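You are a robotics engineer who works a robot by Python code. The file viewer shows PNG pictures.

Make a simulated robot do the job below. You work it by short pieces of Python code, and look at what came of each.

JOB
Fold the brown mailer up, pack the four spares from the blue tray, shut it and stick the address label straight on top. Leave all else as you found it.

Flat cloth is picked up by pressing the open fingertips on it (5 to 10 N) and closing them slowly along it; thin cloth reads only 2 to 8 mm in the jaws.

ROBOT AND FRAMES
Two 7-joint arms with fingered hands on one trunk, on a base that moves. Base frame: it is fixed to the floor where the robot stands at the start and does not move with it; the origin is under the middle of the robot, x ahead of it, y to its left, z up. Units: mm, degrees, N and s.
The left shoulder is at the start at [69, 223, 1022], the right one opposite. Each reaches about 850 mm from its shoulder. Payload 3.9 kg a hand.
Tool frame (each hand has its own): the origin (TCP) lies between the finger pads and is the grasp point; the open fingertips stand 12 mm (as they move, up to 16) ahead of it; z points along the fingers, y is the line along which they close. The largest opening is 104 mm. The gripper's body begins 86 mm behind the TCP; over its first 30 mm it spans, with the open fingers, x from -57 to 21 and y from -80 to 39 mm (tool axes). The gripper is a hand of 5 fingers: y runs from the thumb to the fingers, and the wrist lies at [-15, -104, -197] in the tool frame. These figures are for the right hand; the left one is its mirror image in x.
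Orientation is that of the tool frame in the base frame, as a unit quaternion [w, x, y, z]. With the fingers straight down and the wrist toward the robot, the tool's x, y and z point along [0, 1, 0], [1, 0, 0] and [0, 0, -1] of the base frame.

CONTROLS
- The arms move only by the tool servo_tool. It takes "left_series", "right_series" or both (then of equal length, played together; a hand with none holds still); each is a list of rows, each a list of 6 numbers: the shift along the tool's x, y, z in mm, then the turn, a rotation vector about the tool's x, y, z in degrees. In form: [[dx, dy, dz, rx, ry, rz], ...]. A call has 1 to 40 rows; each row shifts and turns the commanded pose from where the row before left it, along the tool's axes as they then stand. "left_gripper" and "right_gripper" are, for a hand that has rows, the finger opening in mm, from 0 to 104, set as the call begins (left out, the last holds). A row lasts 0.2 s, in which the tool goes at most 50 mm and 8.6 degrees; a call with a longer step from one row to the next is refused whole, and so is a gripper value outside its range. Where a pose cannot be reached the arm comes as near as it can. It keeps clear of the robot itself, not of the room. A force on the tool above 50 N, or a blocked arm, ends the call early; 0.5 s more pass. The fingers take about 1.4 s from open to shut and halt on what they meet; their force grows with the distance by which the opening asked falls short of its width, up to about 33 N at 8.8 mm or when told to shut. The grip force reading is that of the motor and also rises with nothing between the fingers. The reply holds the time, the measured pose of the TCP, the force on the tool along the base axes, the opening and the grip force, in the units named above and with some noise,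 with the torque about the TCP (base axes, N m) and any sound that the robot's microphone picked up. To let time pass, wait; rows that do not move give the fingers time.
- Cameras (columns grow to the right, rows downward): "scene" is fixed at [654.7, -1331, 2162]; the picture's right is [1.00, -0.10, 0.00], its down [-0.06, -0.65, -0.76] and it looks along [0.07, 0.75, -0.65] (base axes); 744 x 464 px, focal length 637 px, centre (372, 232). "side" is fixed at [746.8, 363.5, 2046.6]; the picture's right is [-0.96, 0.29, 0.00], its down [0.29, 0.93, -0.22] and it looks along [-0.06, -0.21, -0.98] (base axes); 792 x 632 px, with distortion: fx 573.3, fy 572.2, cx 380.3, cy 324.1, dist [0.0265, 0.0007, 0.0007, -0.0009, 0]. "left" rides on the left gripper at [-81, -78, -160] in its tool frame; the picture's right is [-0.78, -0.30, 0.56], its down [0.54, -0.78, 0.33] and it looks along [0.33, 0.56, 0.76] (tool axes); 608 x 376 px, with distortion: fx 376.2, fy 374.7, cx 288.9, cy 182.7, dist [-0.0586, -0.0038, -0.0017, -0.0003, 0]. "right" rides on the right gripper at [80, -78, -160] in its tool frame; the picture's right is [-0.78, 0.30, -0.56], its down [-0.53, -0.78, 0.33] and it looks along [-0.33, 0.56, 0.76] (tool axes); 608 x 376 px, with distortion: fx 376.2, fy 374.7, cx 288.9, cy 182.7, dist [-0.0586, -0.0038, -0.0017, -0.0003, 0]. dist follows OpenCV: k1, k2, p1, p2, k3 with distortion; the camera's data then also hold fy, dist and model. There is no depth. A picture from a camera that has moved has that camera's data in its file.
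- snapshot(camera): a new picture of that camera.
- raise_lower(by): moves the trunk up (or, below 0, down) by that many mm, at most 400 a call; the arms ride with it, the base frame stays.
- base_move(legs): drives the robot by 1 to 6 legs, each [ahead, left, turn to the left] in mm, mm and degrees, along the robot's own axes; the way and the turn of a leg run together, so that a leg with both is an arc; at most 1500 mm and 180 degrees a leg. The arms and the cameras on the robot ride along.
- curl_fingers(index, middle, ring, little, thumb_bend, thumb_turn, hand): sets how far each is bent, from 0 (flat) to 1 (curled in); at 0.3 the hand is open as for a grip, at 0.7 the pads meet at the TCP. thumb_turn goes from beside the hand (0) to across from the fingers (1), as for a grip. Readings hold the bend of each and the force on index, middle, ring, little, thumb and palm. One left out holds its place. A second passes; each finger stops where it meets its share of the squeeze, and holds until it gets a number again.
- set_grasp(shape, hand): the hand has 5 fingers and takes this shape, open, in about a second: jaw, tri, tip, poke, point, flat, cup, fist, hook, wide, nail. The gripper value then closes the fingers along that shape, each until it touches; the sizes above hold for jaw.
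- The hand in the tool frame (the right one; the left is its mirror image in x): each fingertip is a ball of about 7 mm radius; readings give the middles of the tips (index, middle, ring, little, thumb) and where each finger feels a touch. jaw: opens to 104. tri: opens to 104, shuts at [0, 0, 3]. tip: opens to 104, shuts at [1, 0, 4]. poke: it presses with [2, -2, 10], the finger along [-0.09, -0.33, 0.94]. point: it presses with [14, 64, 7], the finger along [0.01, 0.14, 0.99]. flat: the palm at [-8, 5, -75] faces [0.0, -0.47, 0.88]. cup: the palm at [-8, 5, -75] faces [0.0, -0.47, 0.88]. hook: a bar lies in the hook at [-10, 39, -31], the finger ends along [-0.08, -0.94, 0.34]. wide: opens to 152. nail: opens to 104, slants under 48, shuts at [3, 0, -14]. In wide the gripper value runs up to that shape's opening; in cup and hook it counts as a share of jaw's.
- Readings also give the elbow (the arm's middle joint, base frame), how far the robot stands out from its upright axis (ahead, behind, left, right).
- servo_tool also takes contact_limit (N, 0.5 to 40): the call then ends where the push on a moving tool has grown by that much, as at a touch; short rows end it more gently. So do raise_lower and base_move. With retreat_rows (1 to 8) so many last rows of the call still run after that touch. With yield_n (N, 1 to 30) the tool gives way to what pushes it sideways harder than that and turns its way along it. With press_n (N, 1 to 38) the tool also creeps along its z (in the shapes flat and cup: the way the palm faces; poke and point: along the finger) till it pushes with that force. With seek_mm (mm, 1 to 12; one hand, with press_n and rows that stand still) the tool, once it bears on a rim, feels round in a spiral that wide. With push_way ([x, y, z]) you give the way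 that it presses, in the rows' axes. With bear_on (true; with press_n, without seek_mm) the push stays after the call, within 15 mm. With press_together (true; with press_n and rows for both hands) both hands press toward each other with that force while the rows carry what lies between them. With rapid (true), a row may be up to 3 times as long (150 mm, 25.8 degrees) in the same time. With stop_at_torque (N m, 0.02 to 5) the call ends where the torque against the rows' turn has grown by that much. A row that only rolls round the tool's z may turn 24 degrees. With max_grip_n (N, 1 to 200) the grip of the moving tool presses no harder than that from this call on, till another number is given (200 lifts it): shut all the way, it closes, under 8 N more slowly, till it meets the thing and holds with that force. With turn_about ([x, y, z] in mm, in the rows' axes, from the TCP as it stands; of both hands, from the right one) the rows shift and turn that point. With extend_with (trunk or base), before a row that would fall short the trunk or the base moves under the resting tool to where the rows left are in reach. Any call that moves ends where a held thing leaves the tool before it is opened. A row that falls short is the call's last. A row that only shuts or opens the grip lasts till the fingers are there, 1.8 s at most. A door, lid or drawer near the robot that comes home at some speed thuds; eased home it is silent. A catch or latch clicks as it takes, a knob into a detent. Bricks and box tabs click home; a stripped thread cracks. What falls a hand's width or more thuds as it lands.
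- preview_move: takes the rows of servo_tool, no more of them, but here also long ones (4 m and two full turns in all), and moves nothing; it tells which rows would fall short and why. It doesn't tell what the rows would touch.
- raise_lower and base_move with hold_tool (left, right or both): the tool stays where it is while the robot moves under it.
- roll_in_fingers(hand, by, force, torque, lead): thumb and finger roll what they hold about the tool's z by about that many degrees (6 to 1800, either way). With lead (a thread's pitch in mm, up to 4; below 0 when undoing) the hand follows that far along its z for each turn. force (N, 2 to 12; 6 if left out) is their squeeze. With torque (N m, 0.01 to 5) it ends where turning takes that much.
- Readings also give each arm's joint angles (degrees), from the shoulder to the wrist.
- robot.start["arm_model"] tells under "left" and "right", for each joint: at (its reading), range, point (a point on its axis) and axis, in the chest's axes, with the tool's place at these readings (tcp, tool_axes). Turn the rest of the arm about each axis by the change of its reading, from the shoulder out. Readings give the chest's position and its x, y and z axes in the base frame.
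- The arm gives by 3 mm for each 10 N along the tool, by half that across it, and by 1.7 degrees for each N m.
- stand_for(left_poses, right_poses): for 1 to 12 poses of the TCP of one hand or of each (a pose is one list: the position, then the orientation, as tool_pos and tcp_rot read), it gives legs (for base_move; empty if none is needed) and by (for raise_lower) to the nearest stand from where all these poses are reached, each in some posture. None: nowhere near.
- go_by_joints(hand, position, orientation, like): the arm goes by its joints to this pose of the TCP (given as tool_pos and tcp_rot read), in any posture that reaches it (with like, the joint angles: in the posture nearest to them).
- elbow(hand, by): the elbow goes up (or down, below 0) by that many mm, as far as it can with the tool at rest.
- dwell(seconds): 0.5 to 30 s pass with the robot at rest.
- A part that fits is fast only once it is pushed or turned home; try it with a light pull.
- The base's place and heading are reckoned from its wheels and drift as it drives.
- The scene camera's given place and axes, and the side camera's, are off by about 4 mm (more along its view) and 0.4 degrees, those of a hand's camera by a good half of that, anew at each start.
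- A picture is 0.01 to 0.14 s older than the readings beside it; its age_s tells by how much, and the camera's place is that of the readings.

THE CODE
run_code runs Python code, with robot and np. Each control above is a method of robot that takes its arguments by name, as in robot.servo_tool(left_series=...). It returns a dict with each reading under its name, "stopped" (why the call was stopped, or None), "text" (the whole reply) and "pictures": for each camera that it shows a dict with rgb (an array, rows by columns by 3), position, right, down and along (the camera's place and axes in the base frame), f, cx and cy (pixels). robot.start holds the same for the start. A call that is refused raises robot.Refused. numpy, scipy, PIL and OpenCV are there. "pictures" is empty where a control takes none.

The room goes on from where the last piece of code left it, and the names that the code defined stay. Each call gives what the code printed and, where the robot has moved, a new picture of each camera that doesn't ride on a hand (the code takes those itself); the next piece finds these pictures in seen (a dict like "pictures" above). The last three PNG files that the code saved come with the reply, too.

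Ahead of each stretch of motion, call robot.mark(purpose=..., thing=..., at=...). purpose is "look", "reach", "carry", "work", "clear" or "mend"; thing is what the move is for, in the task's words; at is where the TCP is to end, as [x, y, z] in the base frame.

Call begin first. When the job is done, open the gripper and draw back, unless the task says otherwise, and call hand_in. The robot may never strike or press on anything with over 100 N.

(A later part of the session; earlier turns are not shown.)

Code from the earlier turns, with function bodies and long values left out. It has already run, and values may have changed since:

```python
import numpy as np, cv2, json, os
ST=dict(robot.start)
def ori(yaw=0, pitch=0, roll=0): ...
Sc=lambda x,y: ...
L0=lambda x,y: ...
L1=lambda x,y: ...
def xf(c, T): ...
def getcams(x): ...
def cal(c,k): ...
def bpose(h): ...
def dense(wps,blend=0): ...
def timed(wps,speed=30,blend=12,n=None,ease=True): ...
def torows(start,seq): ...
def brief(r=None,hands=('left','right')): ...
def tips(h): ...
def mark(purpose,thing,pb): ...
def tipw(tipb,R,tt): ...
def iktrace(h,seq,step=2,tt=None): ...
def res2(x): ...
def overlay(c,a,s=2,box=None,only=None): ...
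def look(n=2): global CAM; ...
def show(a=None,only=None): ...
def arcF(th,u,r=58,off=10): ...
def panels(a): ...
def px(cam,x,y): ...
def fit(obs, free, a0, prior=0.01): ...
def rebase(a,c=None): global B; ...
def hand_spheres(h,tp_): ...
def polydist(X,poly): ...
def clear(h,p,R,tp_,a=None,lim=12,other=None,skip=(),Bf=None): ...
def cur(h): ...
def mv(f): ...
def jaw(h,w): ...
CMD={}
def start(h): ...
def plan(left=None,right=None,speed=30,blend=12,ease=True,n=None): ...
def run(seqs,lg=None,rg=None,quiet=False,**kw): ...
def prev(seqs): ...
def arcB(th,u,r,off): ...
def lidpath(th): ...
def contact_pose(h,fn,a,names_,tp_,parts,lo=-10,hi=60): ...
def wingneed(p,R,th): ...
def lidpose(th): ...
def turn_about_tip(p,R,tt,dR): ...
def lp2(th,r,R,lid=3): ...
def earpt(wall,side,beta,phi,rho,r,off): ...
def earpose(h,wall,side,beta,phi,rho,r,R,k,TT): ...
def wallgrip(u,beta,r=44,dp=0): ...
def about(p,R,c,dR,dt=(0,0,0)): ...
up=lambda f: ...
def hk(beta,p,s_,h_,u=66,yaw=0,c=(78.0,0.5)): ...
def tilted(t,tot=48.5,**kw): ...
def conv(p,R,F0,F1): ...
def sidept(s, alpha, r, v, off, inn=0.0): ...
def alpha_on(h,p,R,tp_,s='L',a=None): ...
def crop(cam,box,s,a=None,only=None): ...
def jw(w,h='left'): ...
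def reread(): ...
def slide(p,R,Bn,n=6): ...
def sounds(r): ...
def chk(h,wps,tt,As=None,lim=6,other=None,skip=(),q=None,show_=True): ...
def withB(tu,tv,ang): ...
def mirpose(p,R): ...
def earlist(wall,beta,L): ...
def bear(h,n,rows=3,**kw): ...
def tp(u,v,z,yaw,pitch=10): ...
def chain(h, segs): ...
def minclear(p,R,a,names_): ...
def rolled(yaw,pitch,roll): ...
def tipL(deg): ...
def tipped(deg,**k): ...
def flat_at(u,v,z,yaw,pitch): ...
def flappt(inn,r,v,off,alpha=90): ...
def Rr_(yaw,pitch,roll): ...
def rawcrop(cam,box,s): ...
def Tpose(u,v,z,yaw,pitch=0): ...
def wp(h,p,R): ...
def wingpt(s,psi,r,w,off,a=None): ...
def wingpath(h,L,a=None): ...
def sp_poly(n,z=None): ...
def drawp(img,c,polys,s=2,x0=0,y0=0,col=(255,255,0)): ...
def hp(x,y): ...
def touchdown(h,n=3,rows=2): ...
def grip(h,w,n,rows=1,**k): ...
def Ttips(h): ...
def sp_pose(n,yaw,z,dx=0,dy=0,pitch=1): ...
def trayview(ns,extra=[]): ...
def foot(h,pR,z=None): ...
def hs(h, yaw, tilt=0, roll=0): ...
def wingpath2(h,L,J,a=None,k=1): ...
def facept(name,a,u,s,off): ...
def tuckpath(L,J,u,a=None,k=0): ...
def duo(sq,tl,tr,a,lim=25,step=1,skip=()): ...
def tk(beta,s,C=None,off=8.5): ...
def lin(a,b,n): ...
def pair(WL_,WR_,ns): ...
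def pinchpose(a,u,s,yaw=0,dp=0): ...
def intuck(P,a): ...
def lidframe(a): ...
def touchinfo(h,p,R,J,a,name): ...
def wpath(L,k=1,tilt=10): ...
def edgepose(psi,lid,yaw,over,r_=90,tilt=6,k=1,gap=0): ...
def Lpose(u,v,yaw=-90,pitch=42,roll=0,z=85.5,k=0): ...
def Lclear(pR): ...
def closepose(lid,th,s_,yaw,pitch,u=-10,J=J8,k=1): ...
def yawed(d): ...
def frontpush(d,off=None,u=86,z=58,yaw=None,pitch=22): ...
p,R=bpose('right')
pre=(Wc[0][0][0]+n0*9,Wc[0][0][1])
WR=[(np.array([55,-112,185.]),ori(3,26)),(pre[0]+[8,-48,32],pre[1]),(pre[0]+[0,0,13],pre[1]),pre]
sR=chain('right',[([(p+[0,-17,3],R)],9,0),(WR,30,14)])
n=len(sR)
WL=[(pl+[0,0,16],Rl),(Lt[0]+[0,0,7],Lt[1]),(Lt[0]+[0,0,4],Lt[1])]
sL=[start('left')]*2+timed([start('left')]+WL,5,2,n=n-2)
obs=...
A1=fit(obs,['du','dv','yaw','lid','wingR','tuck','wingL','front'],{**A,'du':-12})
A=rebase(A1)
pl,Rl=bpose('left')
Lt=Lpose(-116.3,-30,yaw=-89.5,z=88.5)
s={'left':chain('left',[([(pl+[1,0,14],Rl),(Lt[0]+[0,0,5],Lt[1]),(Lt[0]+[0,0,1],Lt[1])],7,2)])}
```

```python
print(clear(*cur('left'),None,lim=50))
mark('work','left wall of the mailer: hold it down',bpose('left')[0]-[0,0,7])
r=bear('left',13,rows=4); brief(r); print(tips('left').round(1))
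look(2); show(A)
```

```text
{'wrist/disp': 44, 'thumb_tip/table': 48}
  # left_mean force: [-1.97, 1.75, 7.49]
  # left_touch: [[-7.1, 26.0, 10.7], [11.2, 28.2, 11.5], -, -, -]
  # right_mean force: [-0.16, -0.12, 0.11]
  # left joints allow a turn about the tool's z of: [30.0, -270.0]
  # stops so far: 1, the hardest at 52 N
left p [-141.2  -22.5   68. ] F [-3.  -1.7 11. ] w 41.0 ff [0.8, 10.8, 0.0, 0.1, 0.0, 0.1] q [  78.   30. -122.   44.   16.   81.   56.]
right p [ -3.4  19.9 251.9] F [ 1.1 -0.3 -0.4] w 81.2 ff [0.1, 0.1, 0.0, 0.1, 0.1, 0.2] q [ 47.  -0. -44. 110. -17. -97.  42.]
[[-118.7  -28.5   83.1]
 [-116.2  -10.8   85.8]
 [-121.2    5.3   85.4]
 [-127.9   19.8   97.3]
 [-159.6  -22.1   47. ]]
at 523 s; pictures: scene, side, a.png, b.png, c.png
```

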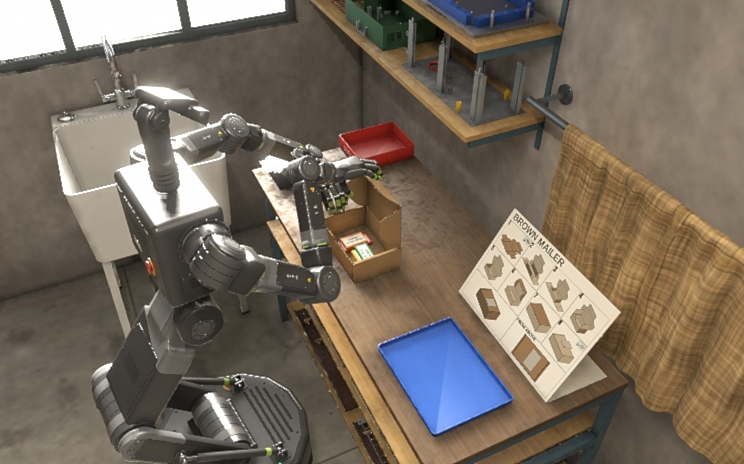

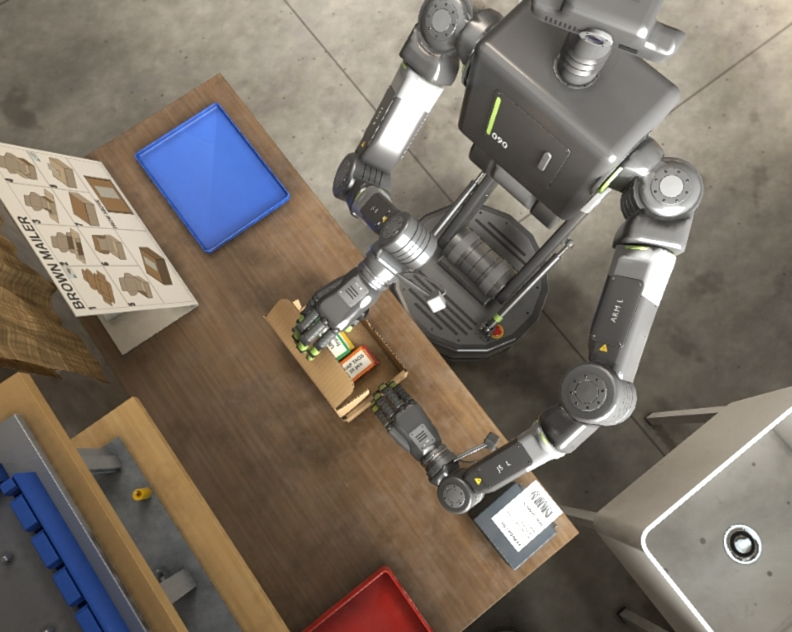

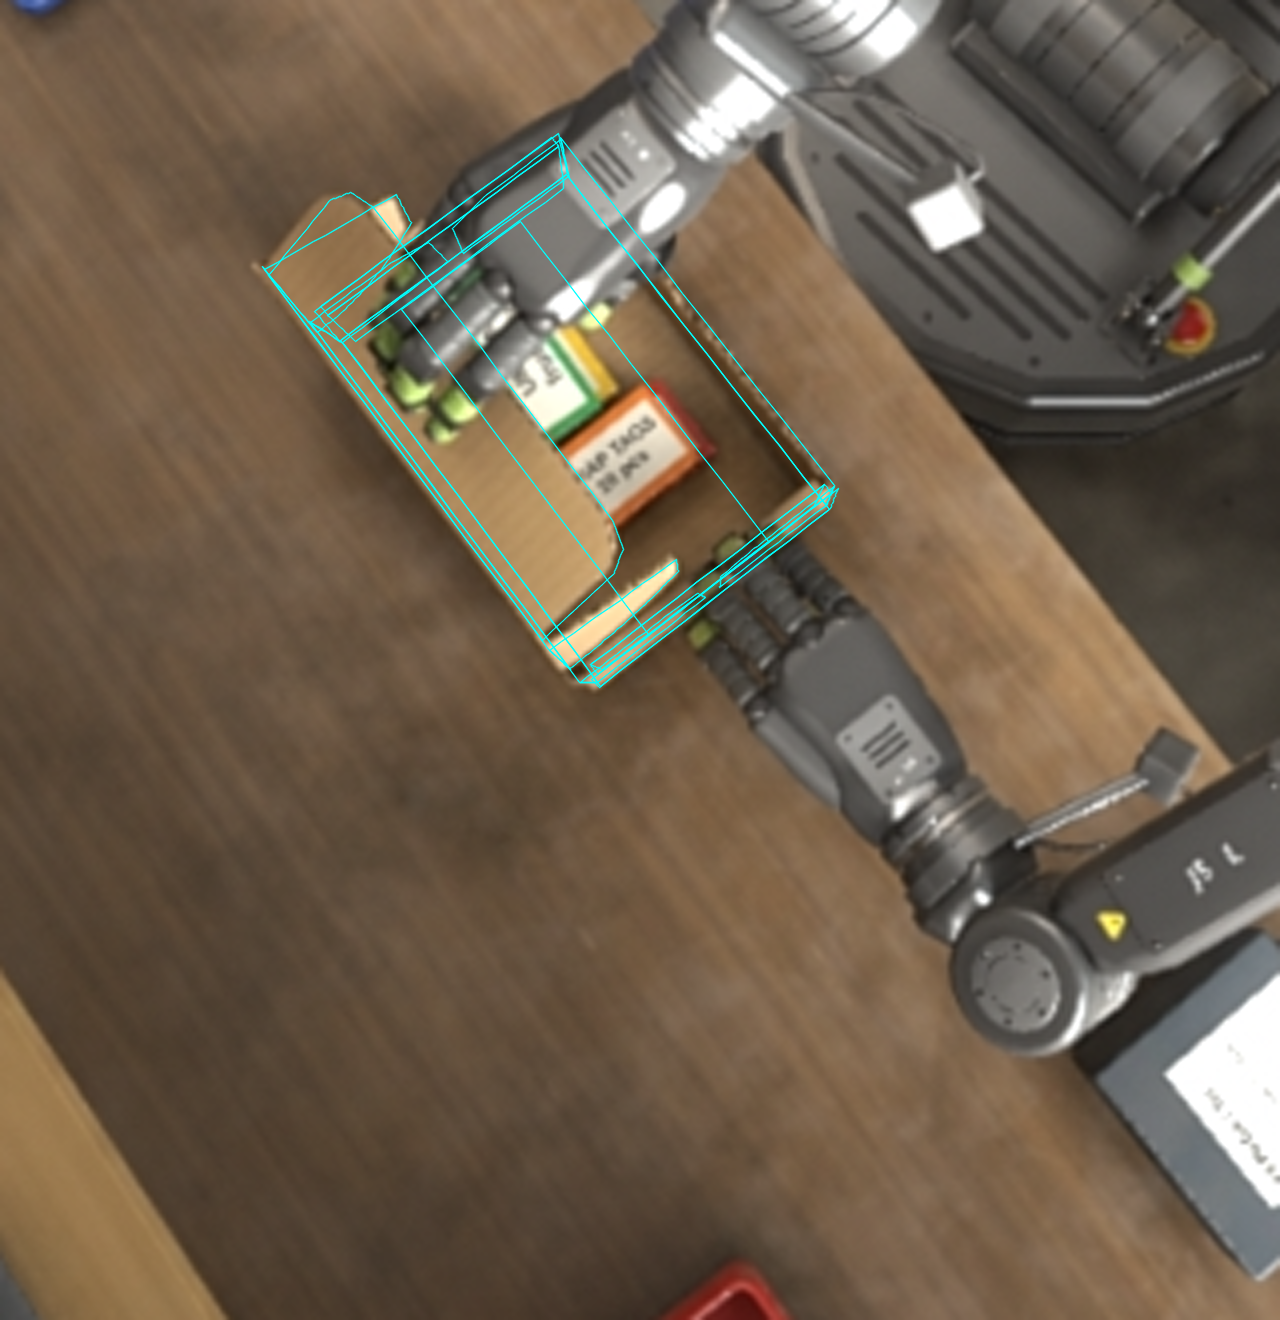

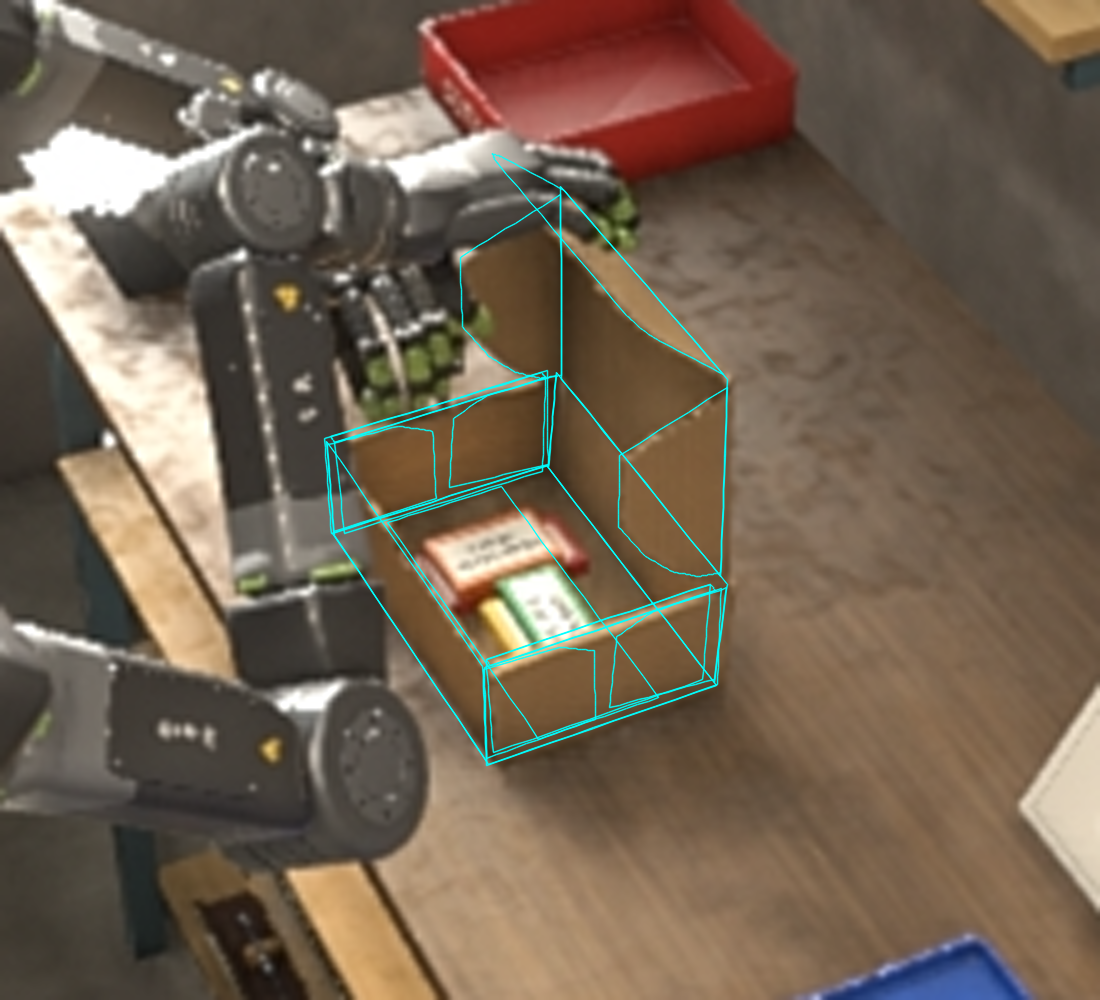

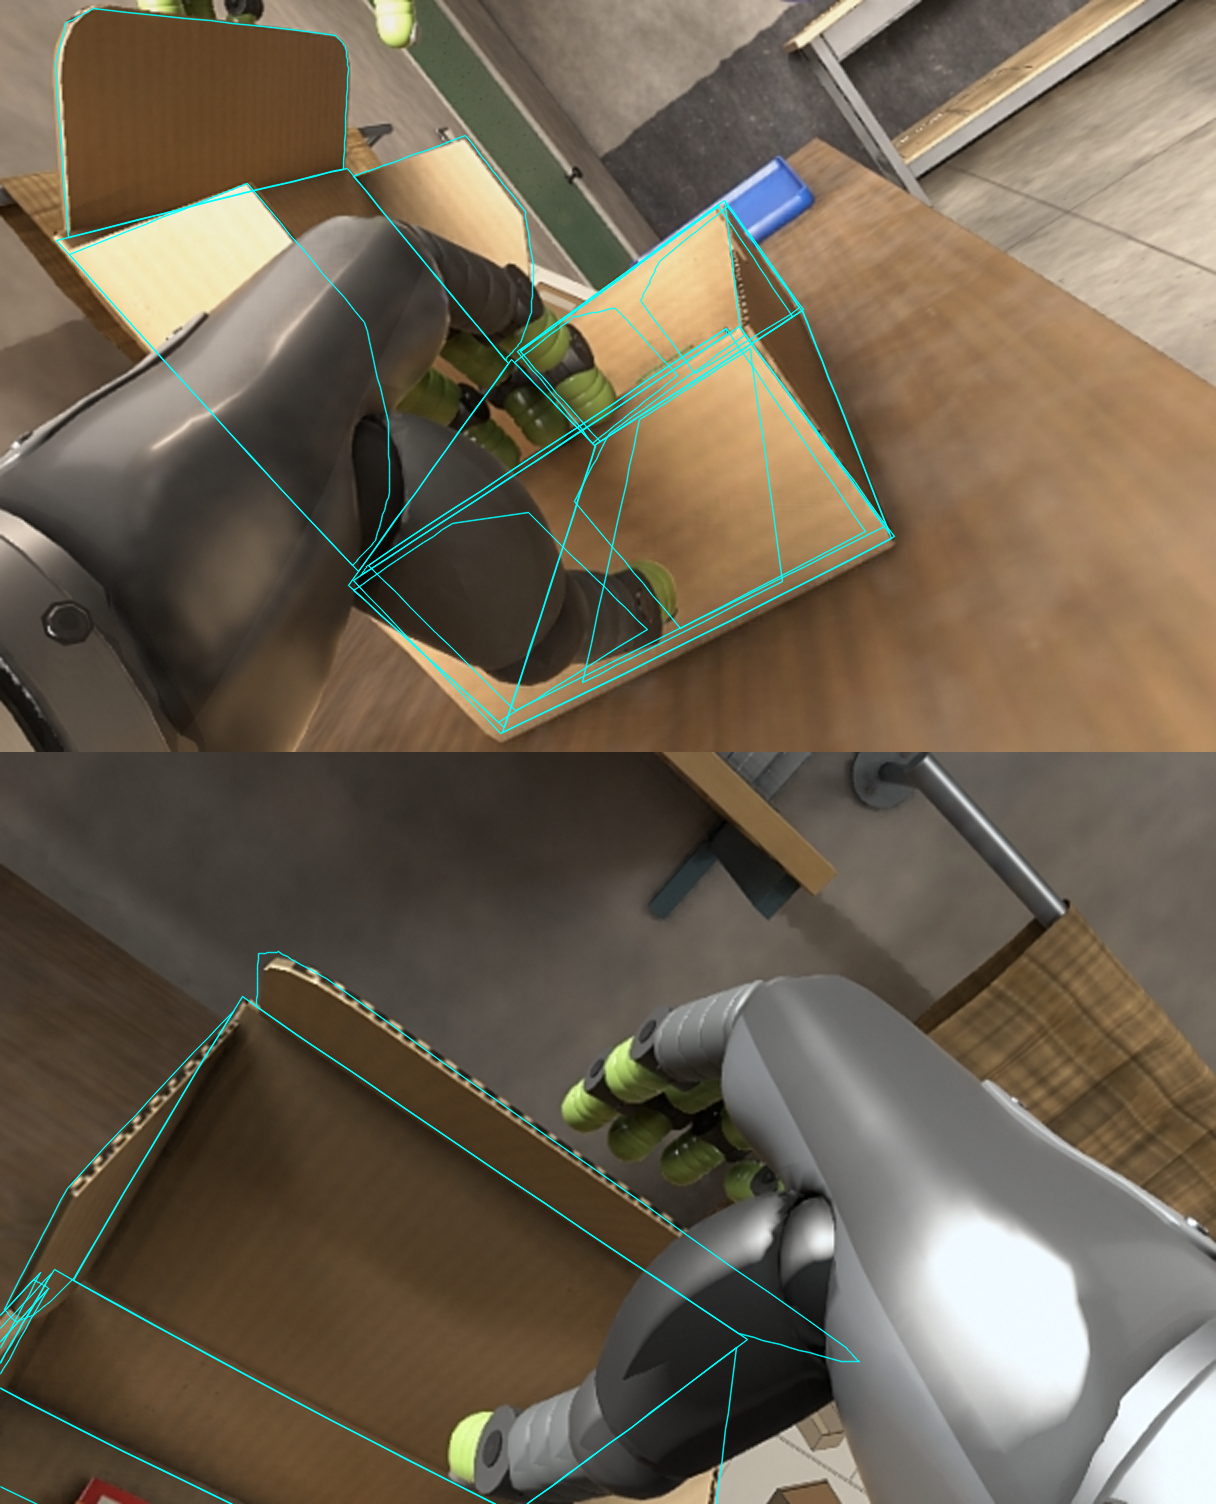

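```python
SC=[(5,47,56,30),(20,56,54,30),(36,68,51,30),(51,84,47,31),(60,100,44.5,32),(65,104,44,32),(71,103,44,32)]
Wc=[closepose(l,t,s_,3,p_,u=0) for l,t,s_,p_ in SC]
for w in Wc: print(w[0][0].round(),w[2],'tip',panels(w[1])['tuck'][4].round())
CMD.pop('right',None); print(bpose('right')[0])
mark('work','lid of the mailer: shut it with the tuck flap inside',Wc[-1][0][0])
s={'right':chain('right',[([Wc[0][0]],8,0),([w[0] for w in Wc[1:3]],16,14)])}; print(len(s['right']))
if prev(s):
    r=run(s); brief(None,['left']); look(1); show(Wc[2][1]); print(intuck(tips('right'),Wc[2][1]))
```

```text
[-10.   3. 252.] 10.0 tip [ 84.  29. 275.]
[-10. -49. 227.] 9.0 tip [ 84. -25. 244.]
[-10. -91. 186.] 9.0 tip [ 84. -66. 193.]
[  -9. -111.  136.] 9.0 tip [ 85. -80. 134.]
[  -9. -110.  104.] 8.5 tip [ 85. -70.  97.]
[  -9. -110.   90.] 8.5 tip [ 85. -66.  82.]
[  -9. -114.   74.] 8.5 tip [ 85. -67.  67.]
[ -3.4  19.9 251.9]
15
every row is in reach
right off aim by [ 3.1 -0.5  2.3]
  # left_touch: [-, [11.3, 25.7, 11.1], -, -, -]
  # right_touch: [[6.0, 44.0, 9.8], [-12.3, 48.1, 11.7], -, -, -]
  # right joints allow a turn about the tool's z of: [30.0, -290.0]
  # stops so far: 1, the hardest at 52 N
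right p [ -6.5 -91.3 187.8] F [-0.3 -1.   2.7] w 79.7 ff [0.4, 1.5, 0.1, 0.0, 0.0, 0.0] q [  33.    1.  -59.  124.  -32. -105.   49.]
left p [-138.3  -23.4   69.5] F [-1.1 -1.5 13.9] w 39.6 ff [0.0, 13.8, 0.0, 0.0, 0.0, 0.0] q [  78.   30. -122.   44.   16.   81.   56.]
[[ 53.5  12. ]
 [ 51.4  12.5]
 [ 52.3  15.5]
 [ 59.3  26. ]
 [141.8 -20.6]]
at 527 s; pictures: scene, side, a.png, b.png, c.png
```

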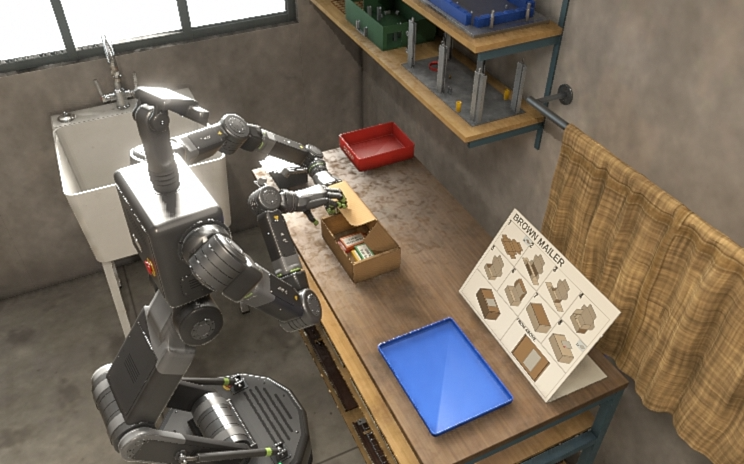

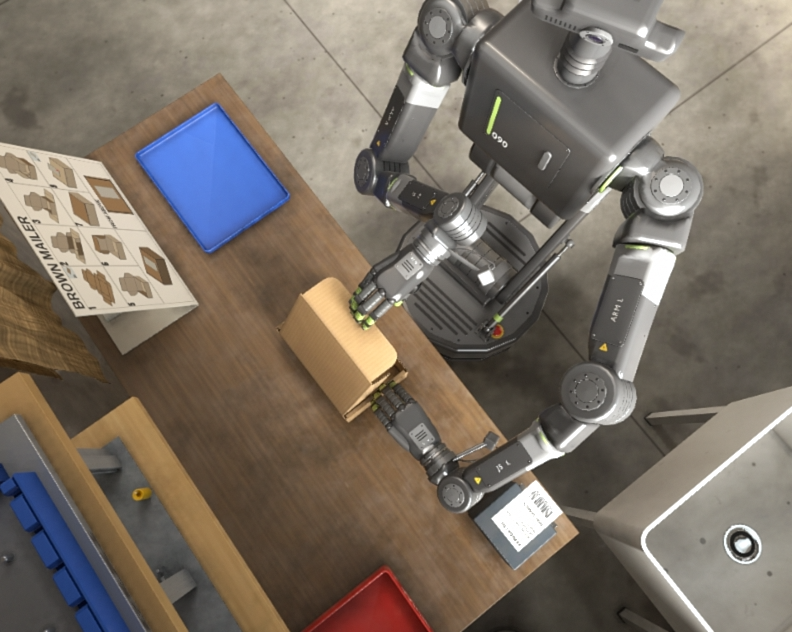

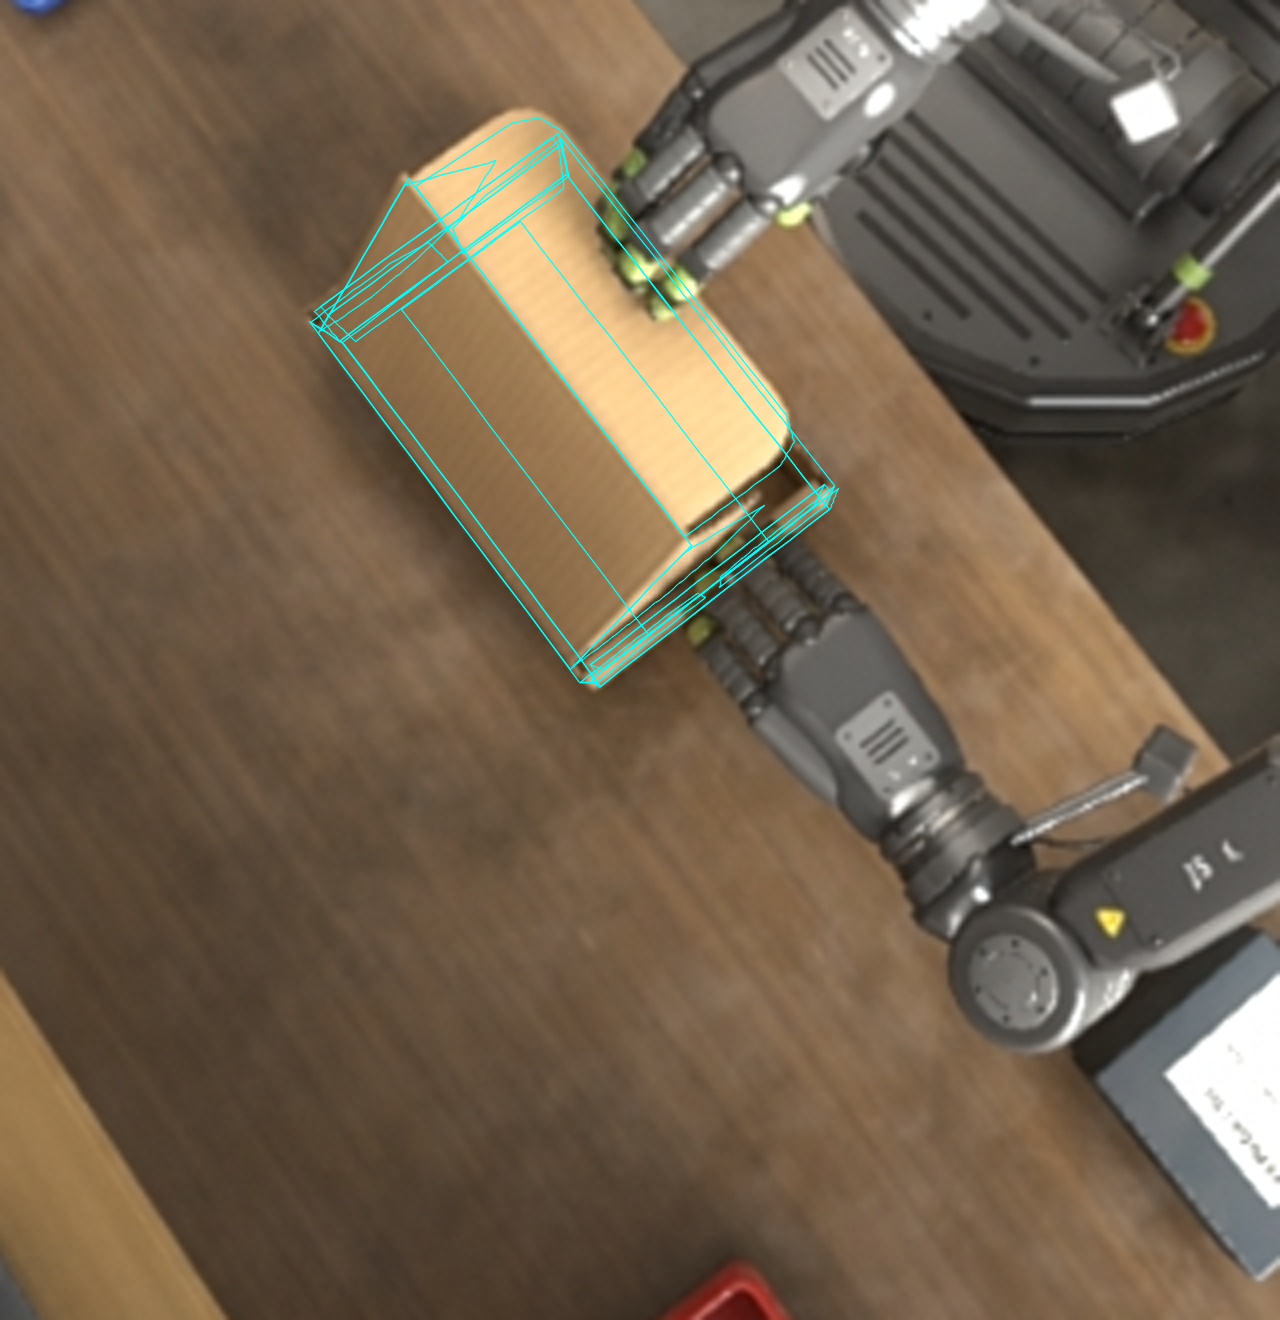

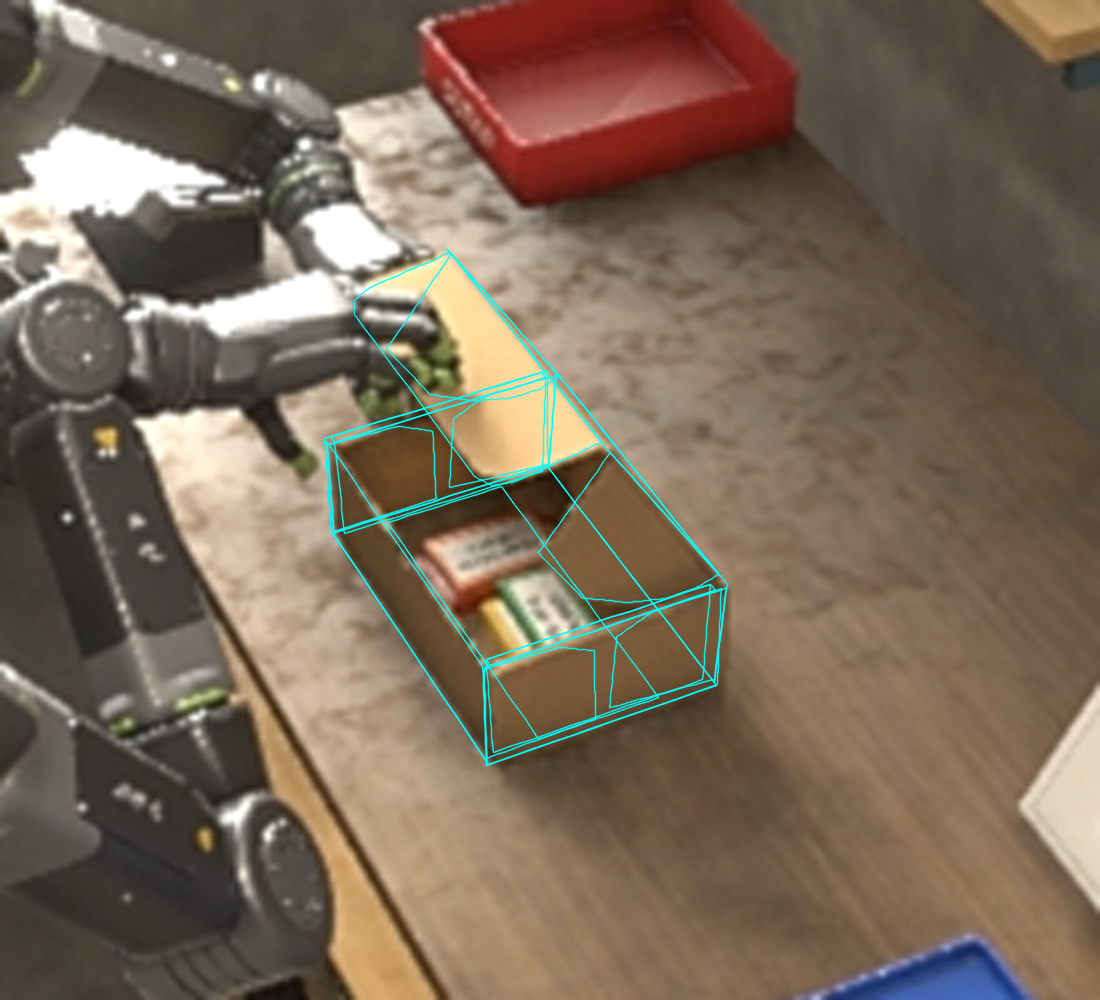

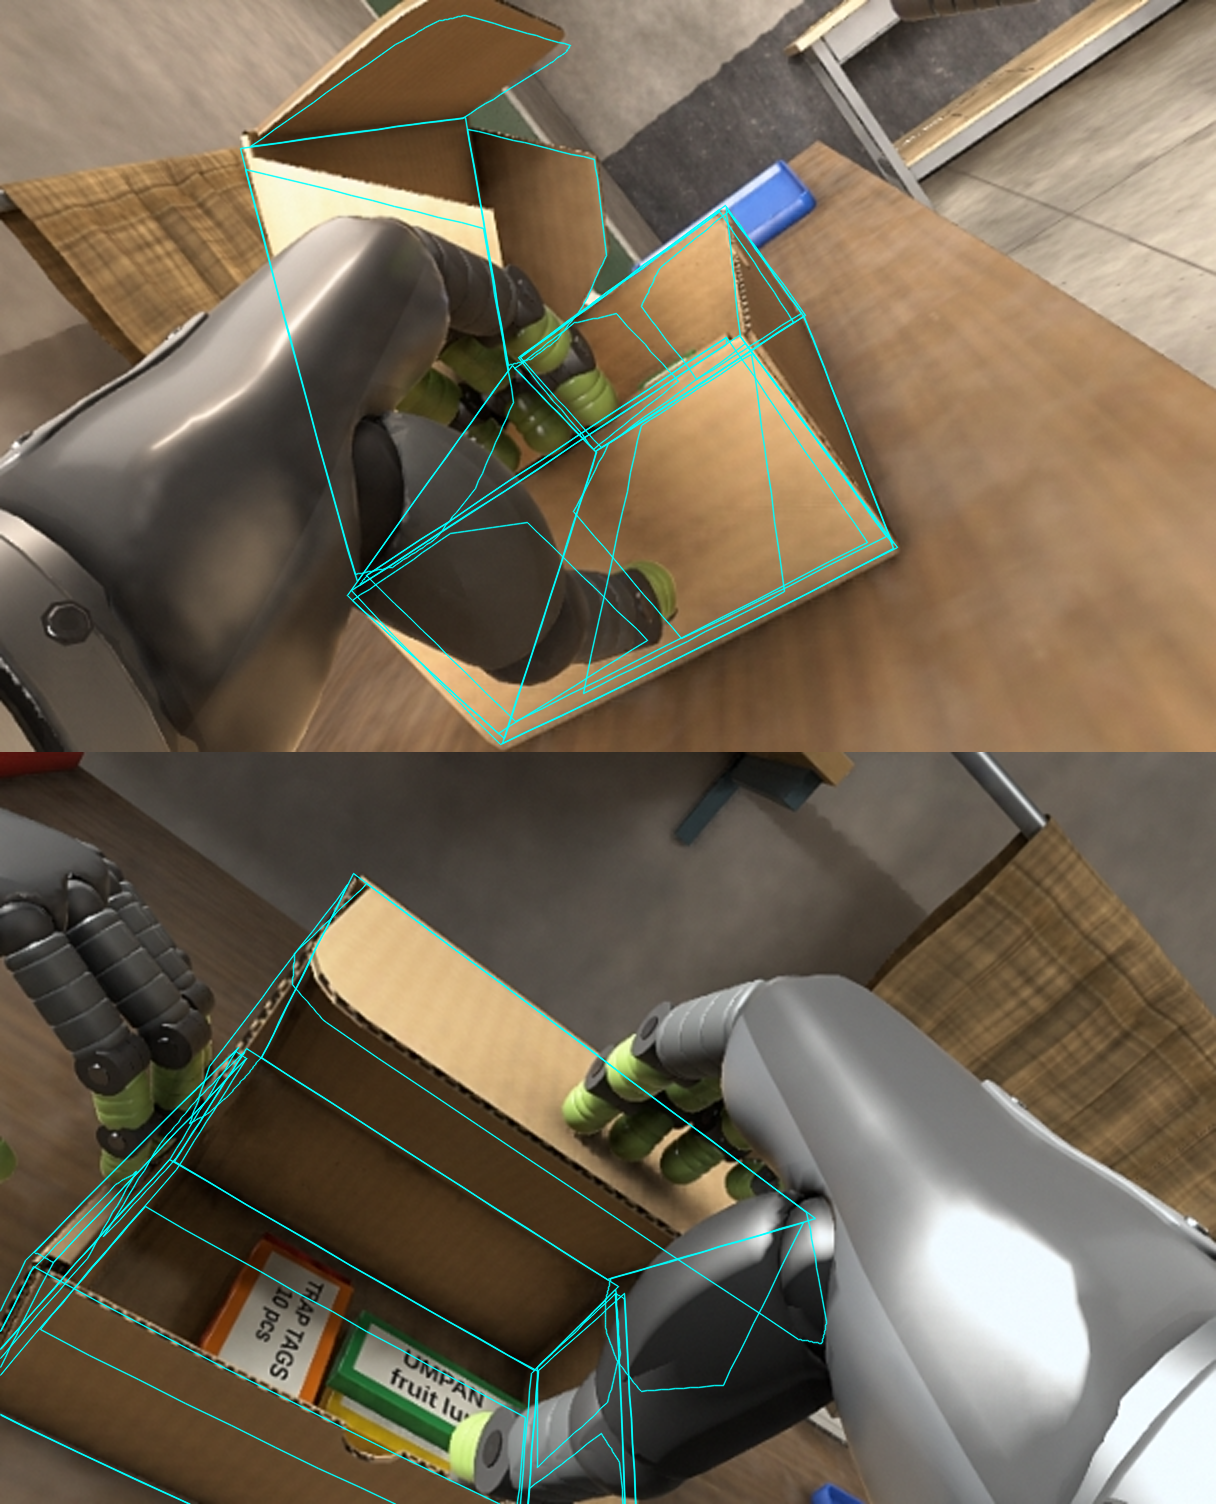

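```python
def deeper(w,d):
    a_=w[1]; n=facept('tuck',a_,0,0,1)-facept('tuck',a_,0,0,0); return (w[0][0]-n*d,w[0][1])
Wd=[deeper(w,2.0) for w in Wc]
s={'right':chain('right',[(Wd[3:5],12,14)])}; print(len(s['right']))
r=run(s); brief(None,['left']); look(2); show(Wc[4][1]); print(intuck(tips('right'),Wc[4][1]))
```

```text
10
right off aim by [ 1.1 -0.6  4.2]
  # left_touch: [-, [9.8, 26.1, 11.7], -, -, -]
  # right_touch: [[7.6, 50.6, 11.3], [-14.7, 46.8, 11.8], -, -, -]
  # right joints allow a turn about the tool's z of: [30.0, -310.0]
  # stops so far: 1, the hardest at 52 N
right p [  -8.3 -108.4  107.3] F [ 0.5 -2.   1.9] w 79.9 ff [2.3, 1.3, 0.0, 0.0, 0.0, 0.0] q [ 25.   7. -66. 119. -40. -95.  60.]
left p [-138.2  -23.2   69.8] F [-0.9  0.1 13.6] w 39.2 ff [0.0, 13.7, 0.0, 0.0, 0.1, 0.0] q [  78.   30. -122.   44.   16.   81.   56.]
[[ 41.7  11.1]
 [ 41.8   9.9]
 [ 38.1  12.1]
 [ 31.8  24.1]
 [120.1  63.2]]
at 530 s; pictures: scene, side, a.png, b.png, c.png
```

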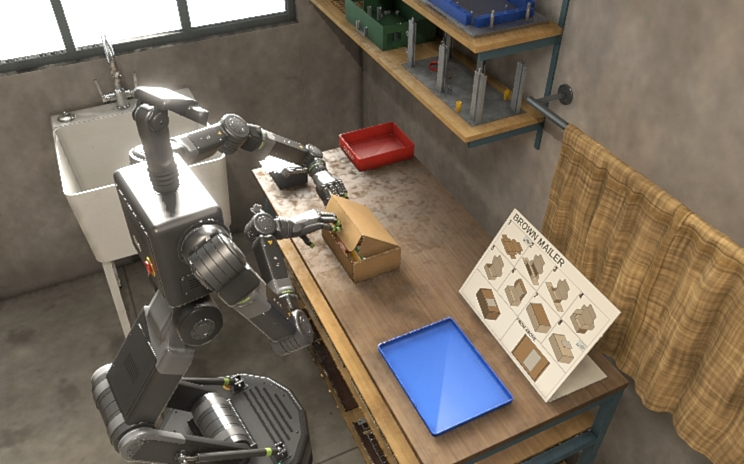

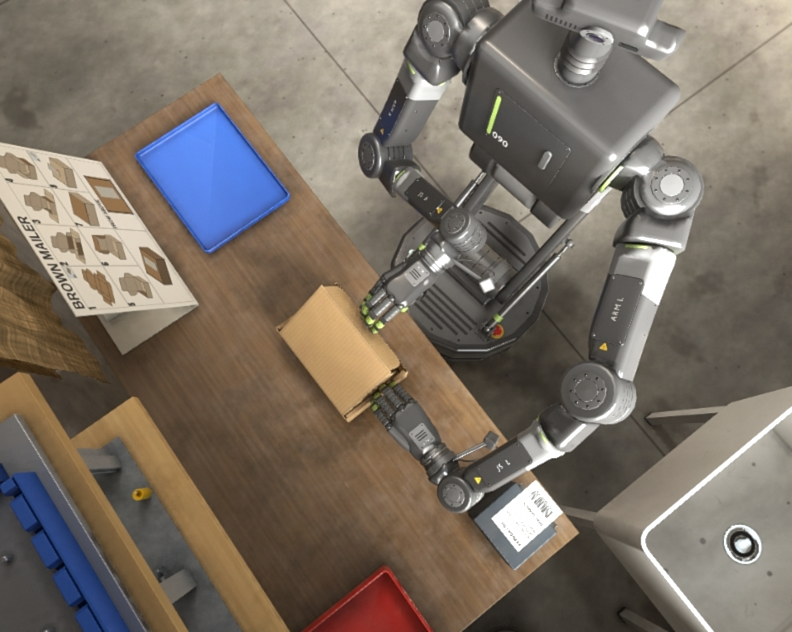

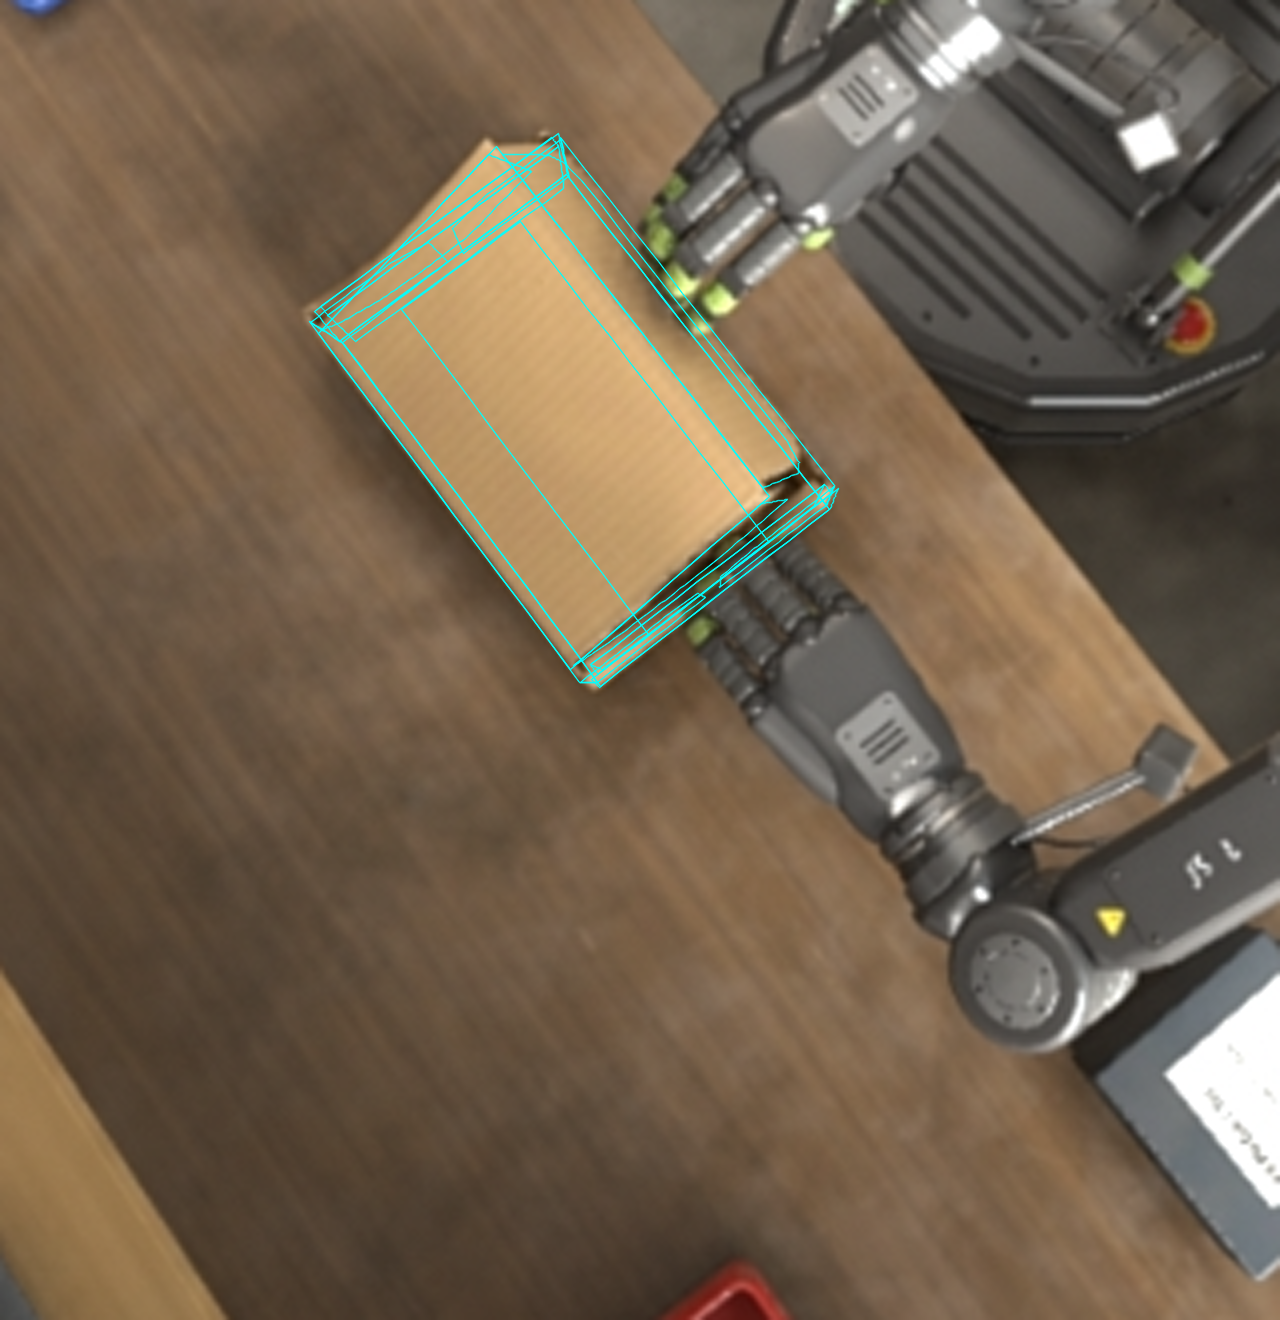

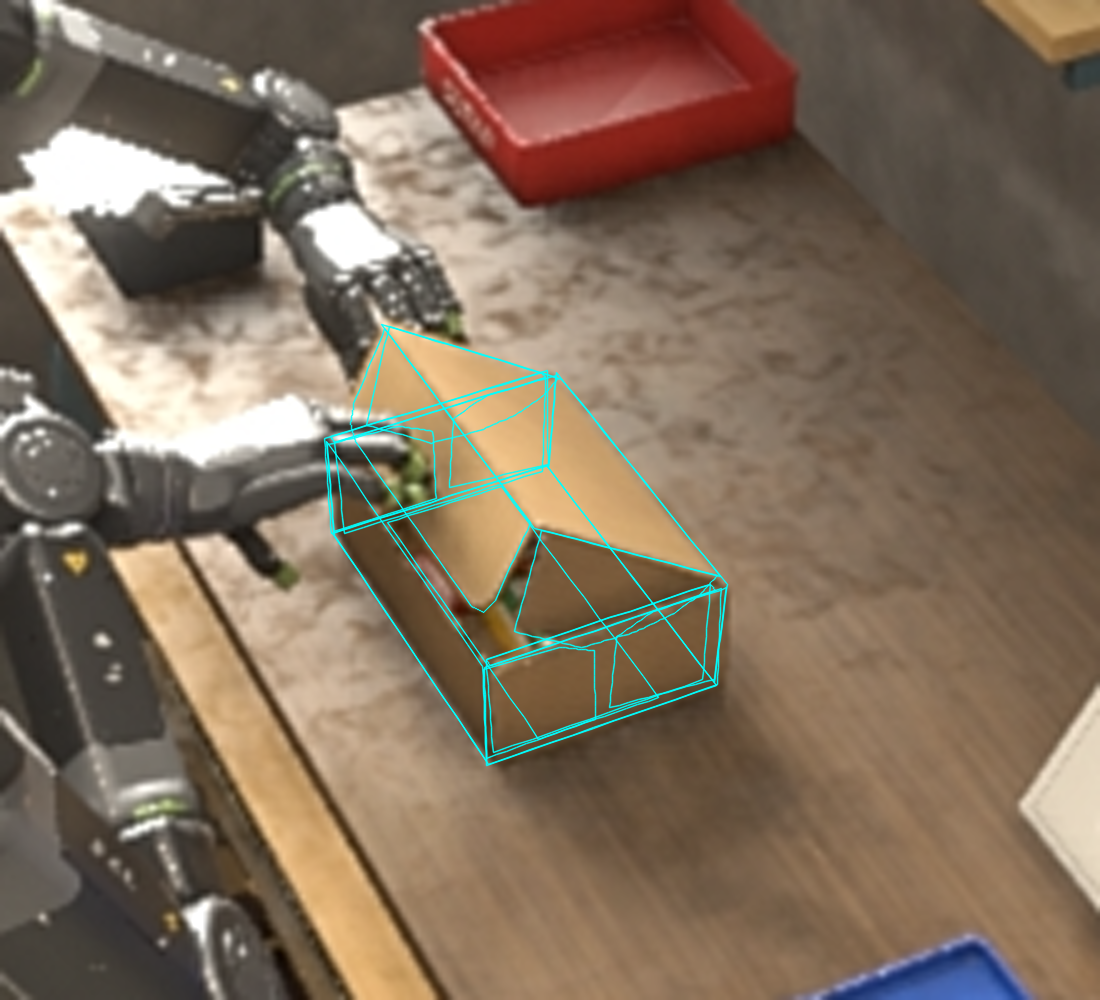

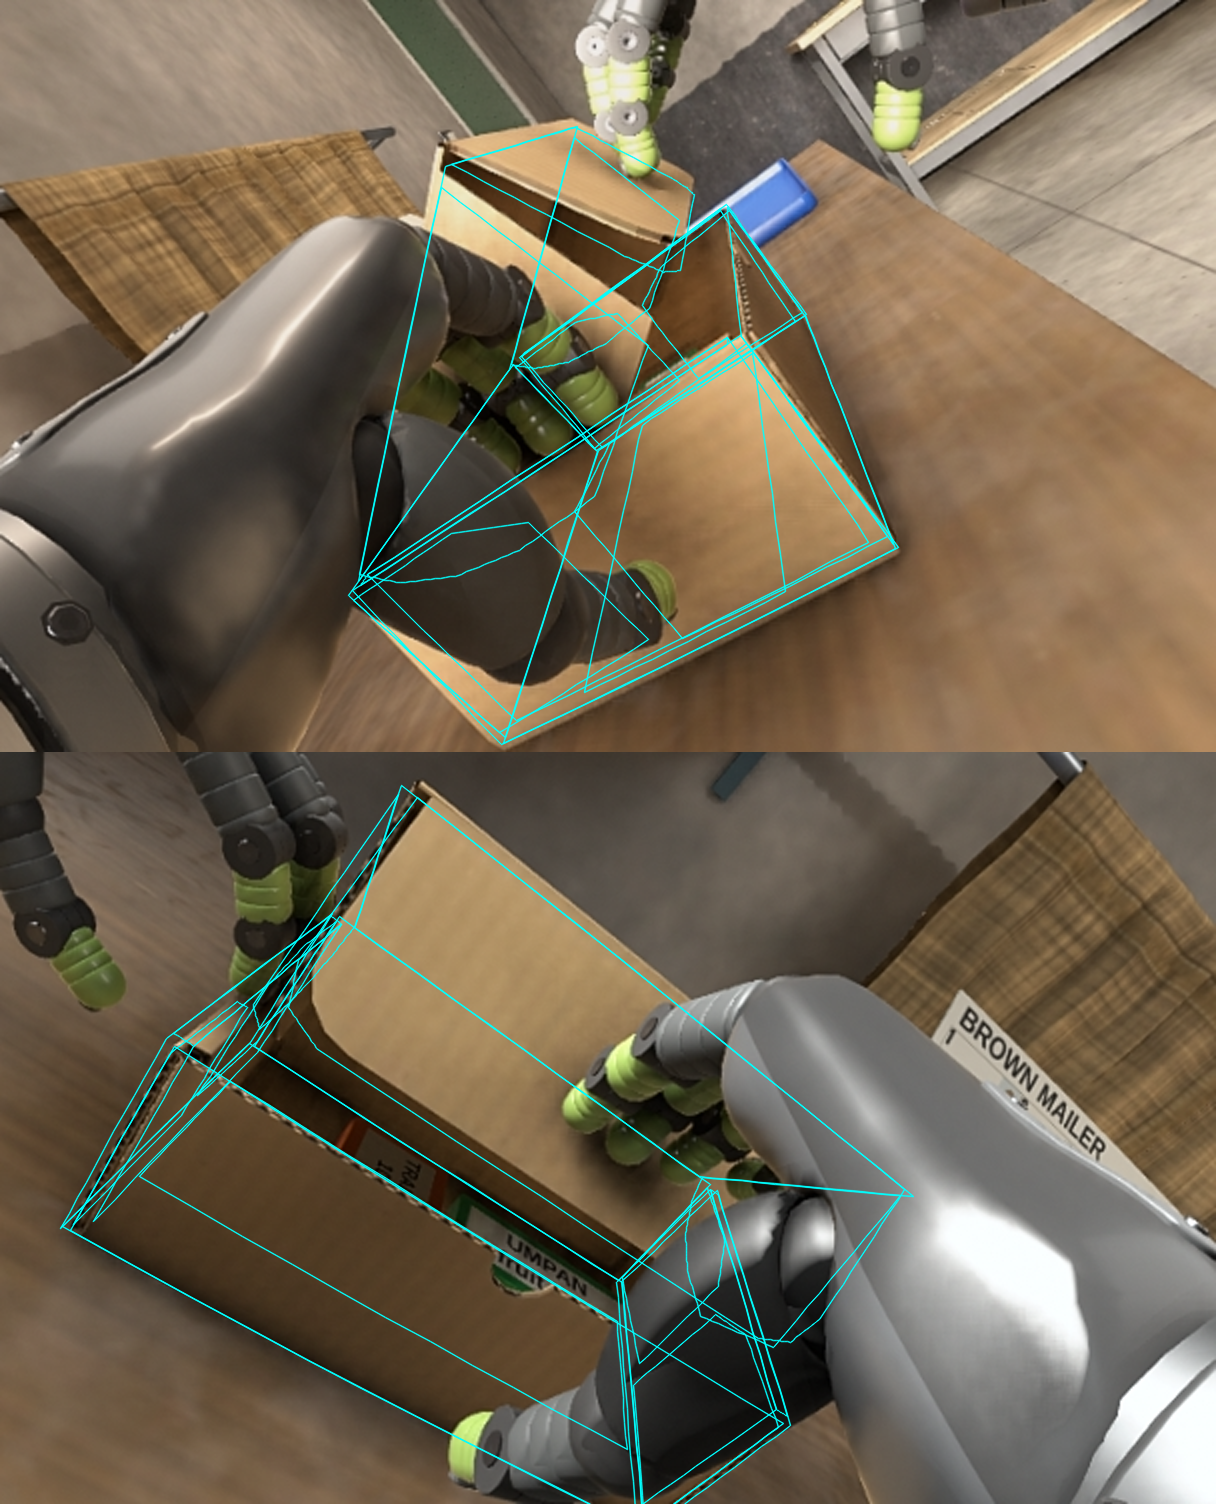

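```python
obs=[('side','lid',2,489,141),('side','lid',3,766,493),('left','lid',2,575,120),('left','lid',3,443,140),('left','tuck',5,682,238),('left','tuck',4,694,192),
('right','lid',3,420,785),('right','tuck',5,355,1062),('right','tuck',(4,5),600,1222),('scene','lid',2,534,526),('scene','lid',3,384,322),('scene','tuck',4,480,606),
('right','front',(2,3),300,1125),('right','front',(2,3),590,1308),('left','front',2,726,207),('right','base',0,70,1232),('left','base',0,896,550)]
A1=fit(obs,['du','dv','lid','tuck','front'],Wc[4][1])
print('tip',panels(A1)['tuck'][4].round(1),'front top',panels(A1)['front'][2].round(1)); print(intuck(tips('right'),A1))
for w in Wd[4:]: print(w[0].round(1))
print(start('right')[0],bpose('right')[0])
```

```text
{'front': 91.0, 'du': 4.1, 'dv': -1.8, 'yaw': 0.0, 'back': 85.3, 'lid': 58.5, 'frontL': 90, 'frontR': 90, 'rx': 0, 'dz': 0, 'wingL': 90, 'backL': 90, 'ry': -0.2, 'sideL': 90, 'sideR': 90, 'inL': 180, 'spL': 0, 'wingR': 90, 'backR': 90, 'inR': 180, 'spR': 0, 'tuck': 96.8}
res [ 0.7  1.3  1.   8.2  2.3  6.9  0.3 12.4  0.6  0.7  0.2  2.7  0.2  1.   0.7  2.4  6.2]
tip [ 88.7 -74.5 102.8] front top [118.8 -76.9  77.9]
[[ 45.5   6.5]
 [ 45.4   5.3]
 [ 42.    7.8]
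 [ 36.7  20.2]
 [127.9  52. ]]
[  -9.4 -107.8  103.1]
[  -9.3 -108.4   89.3]
[  -9.3 -111.8   73.9]
[  -9.4 -107.8  103.1] [  -8.3 -108.4  107.3]
at 530 s; pictures: none, as the robot has not moved
```

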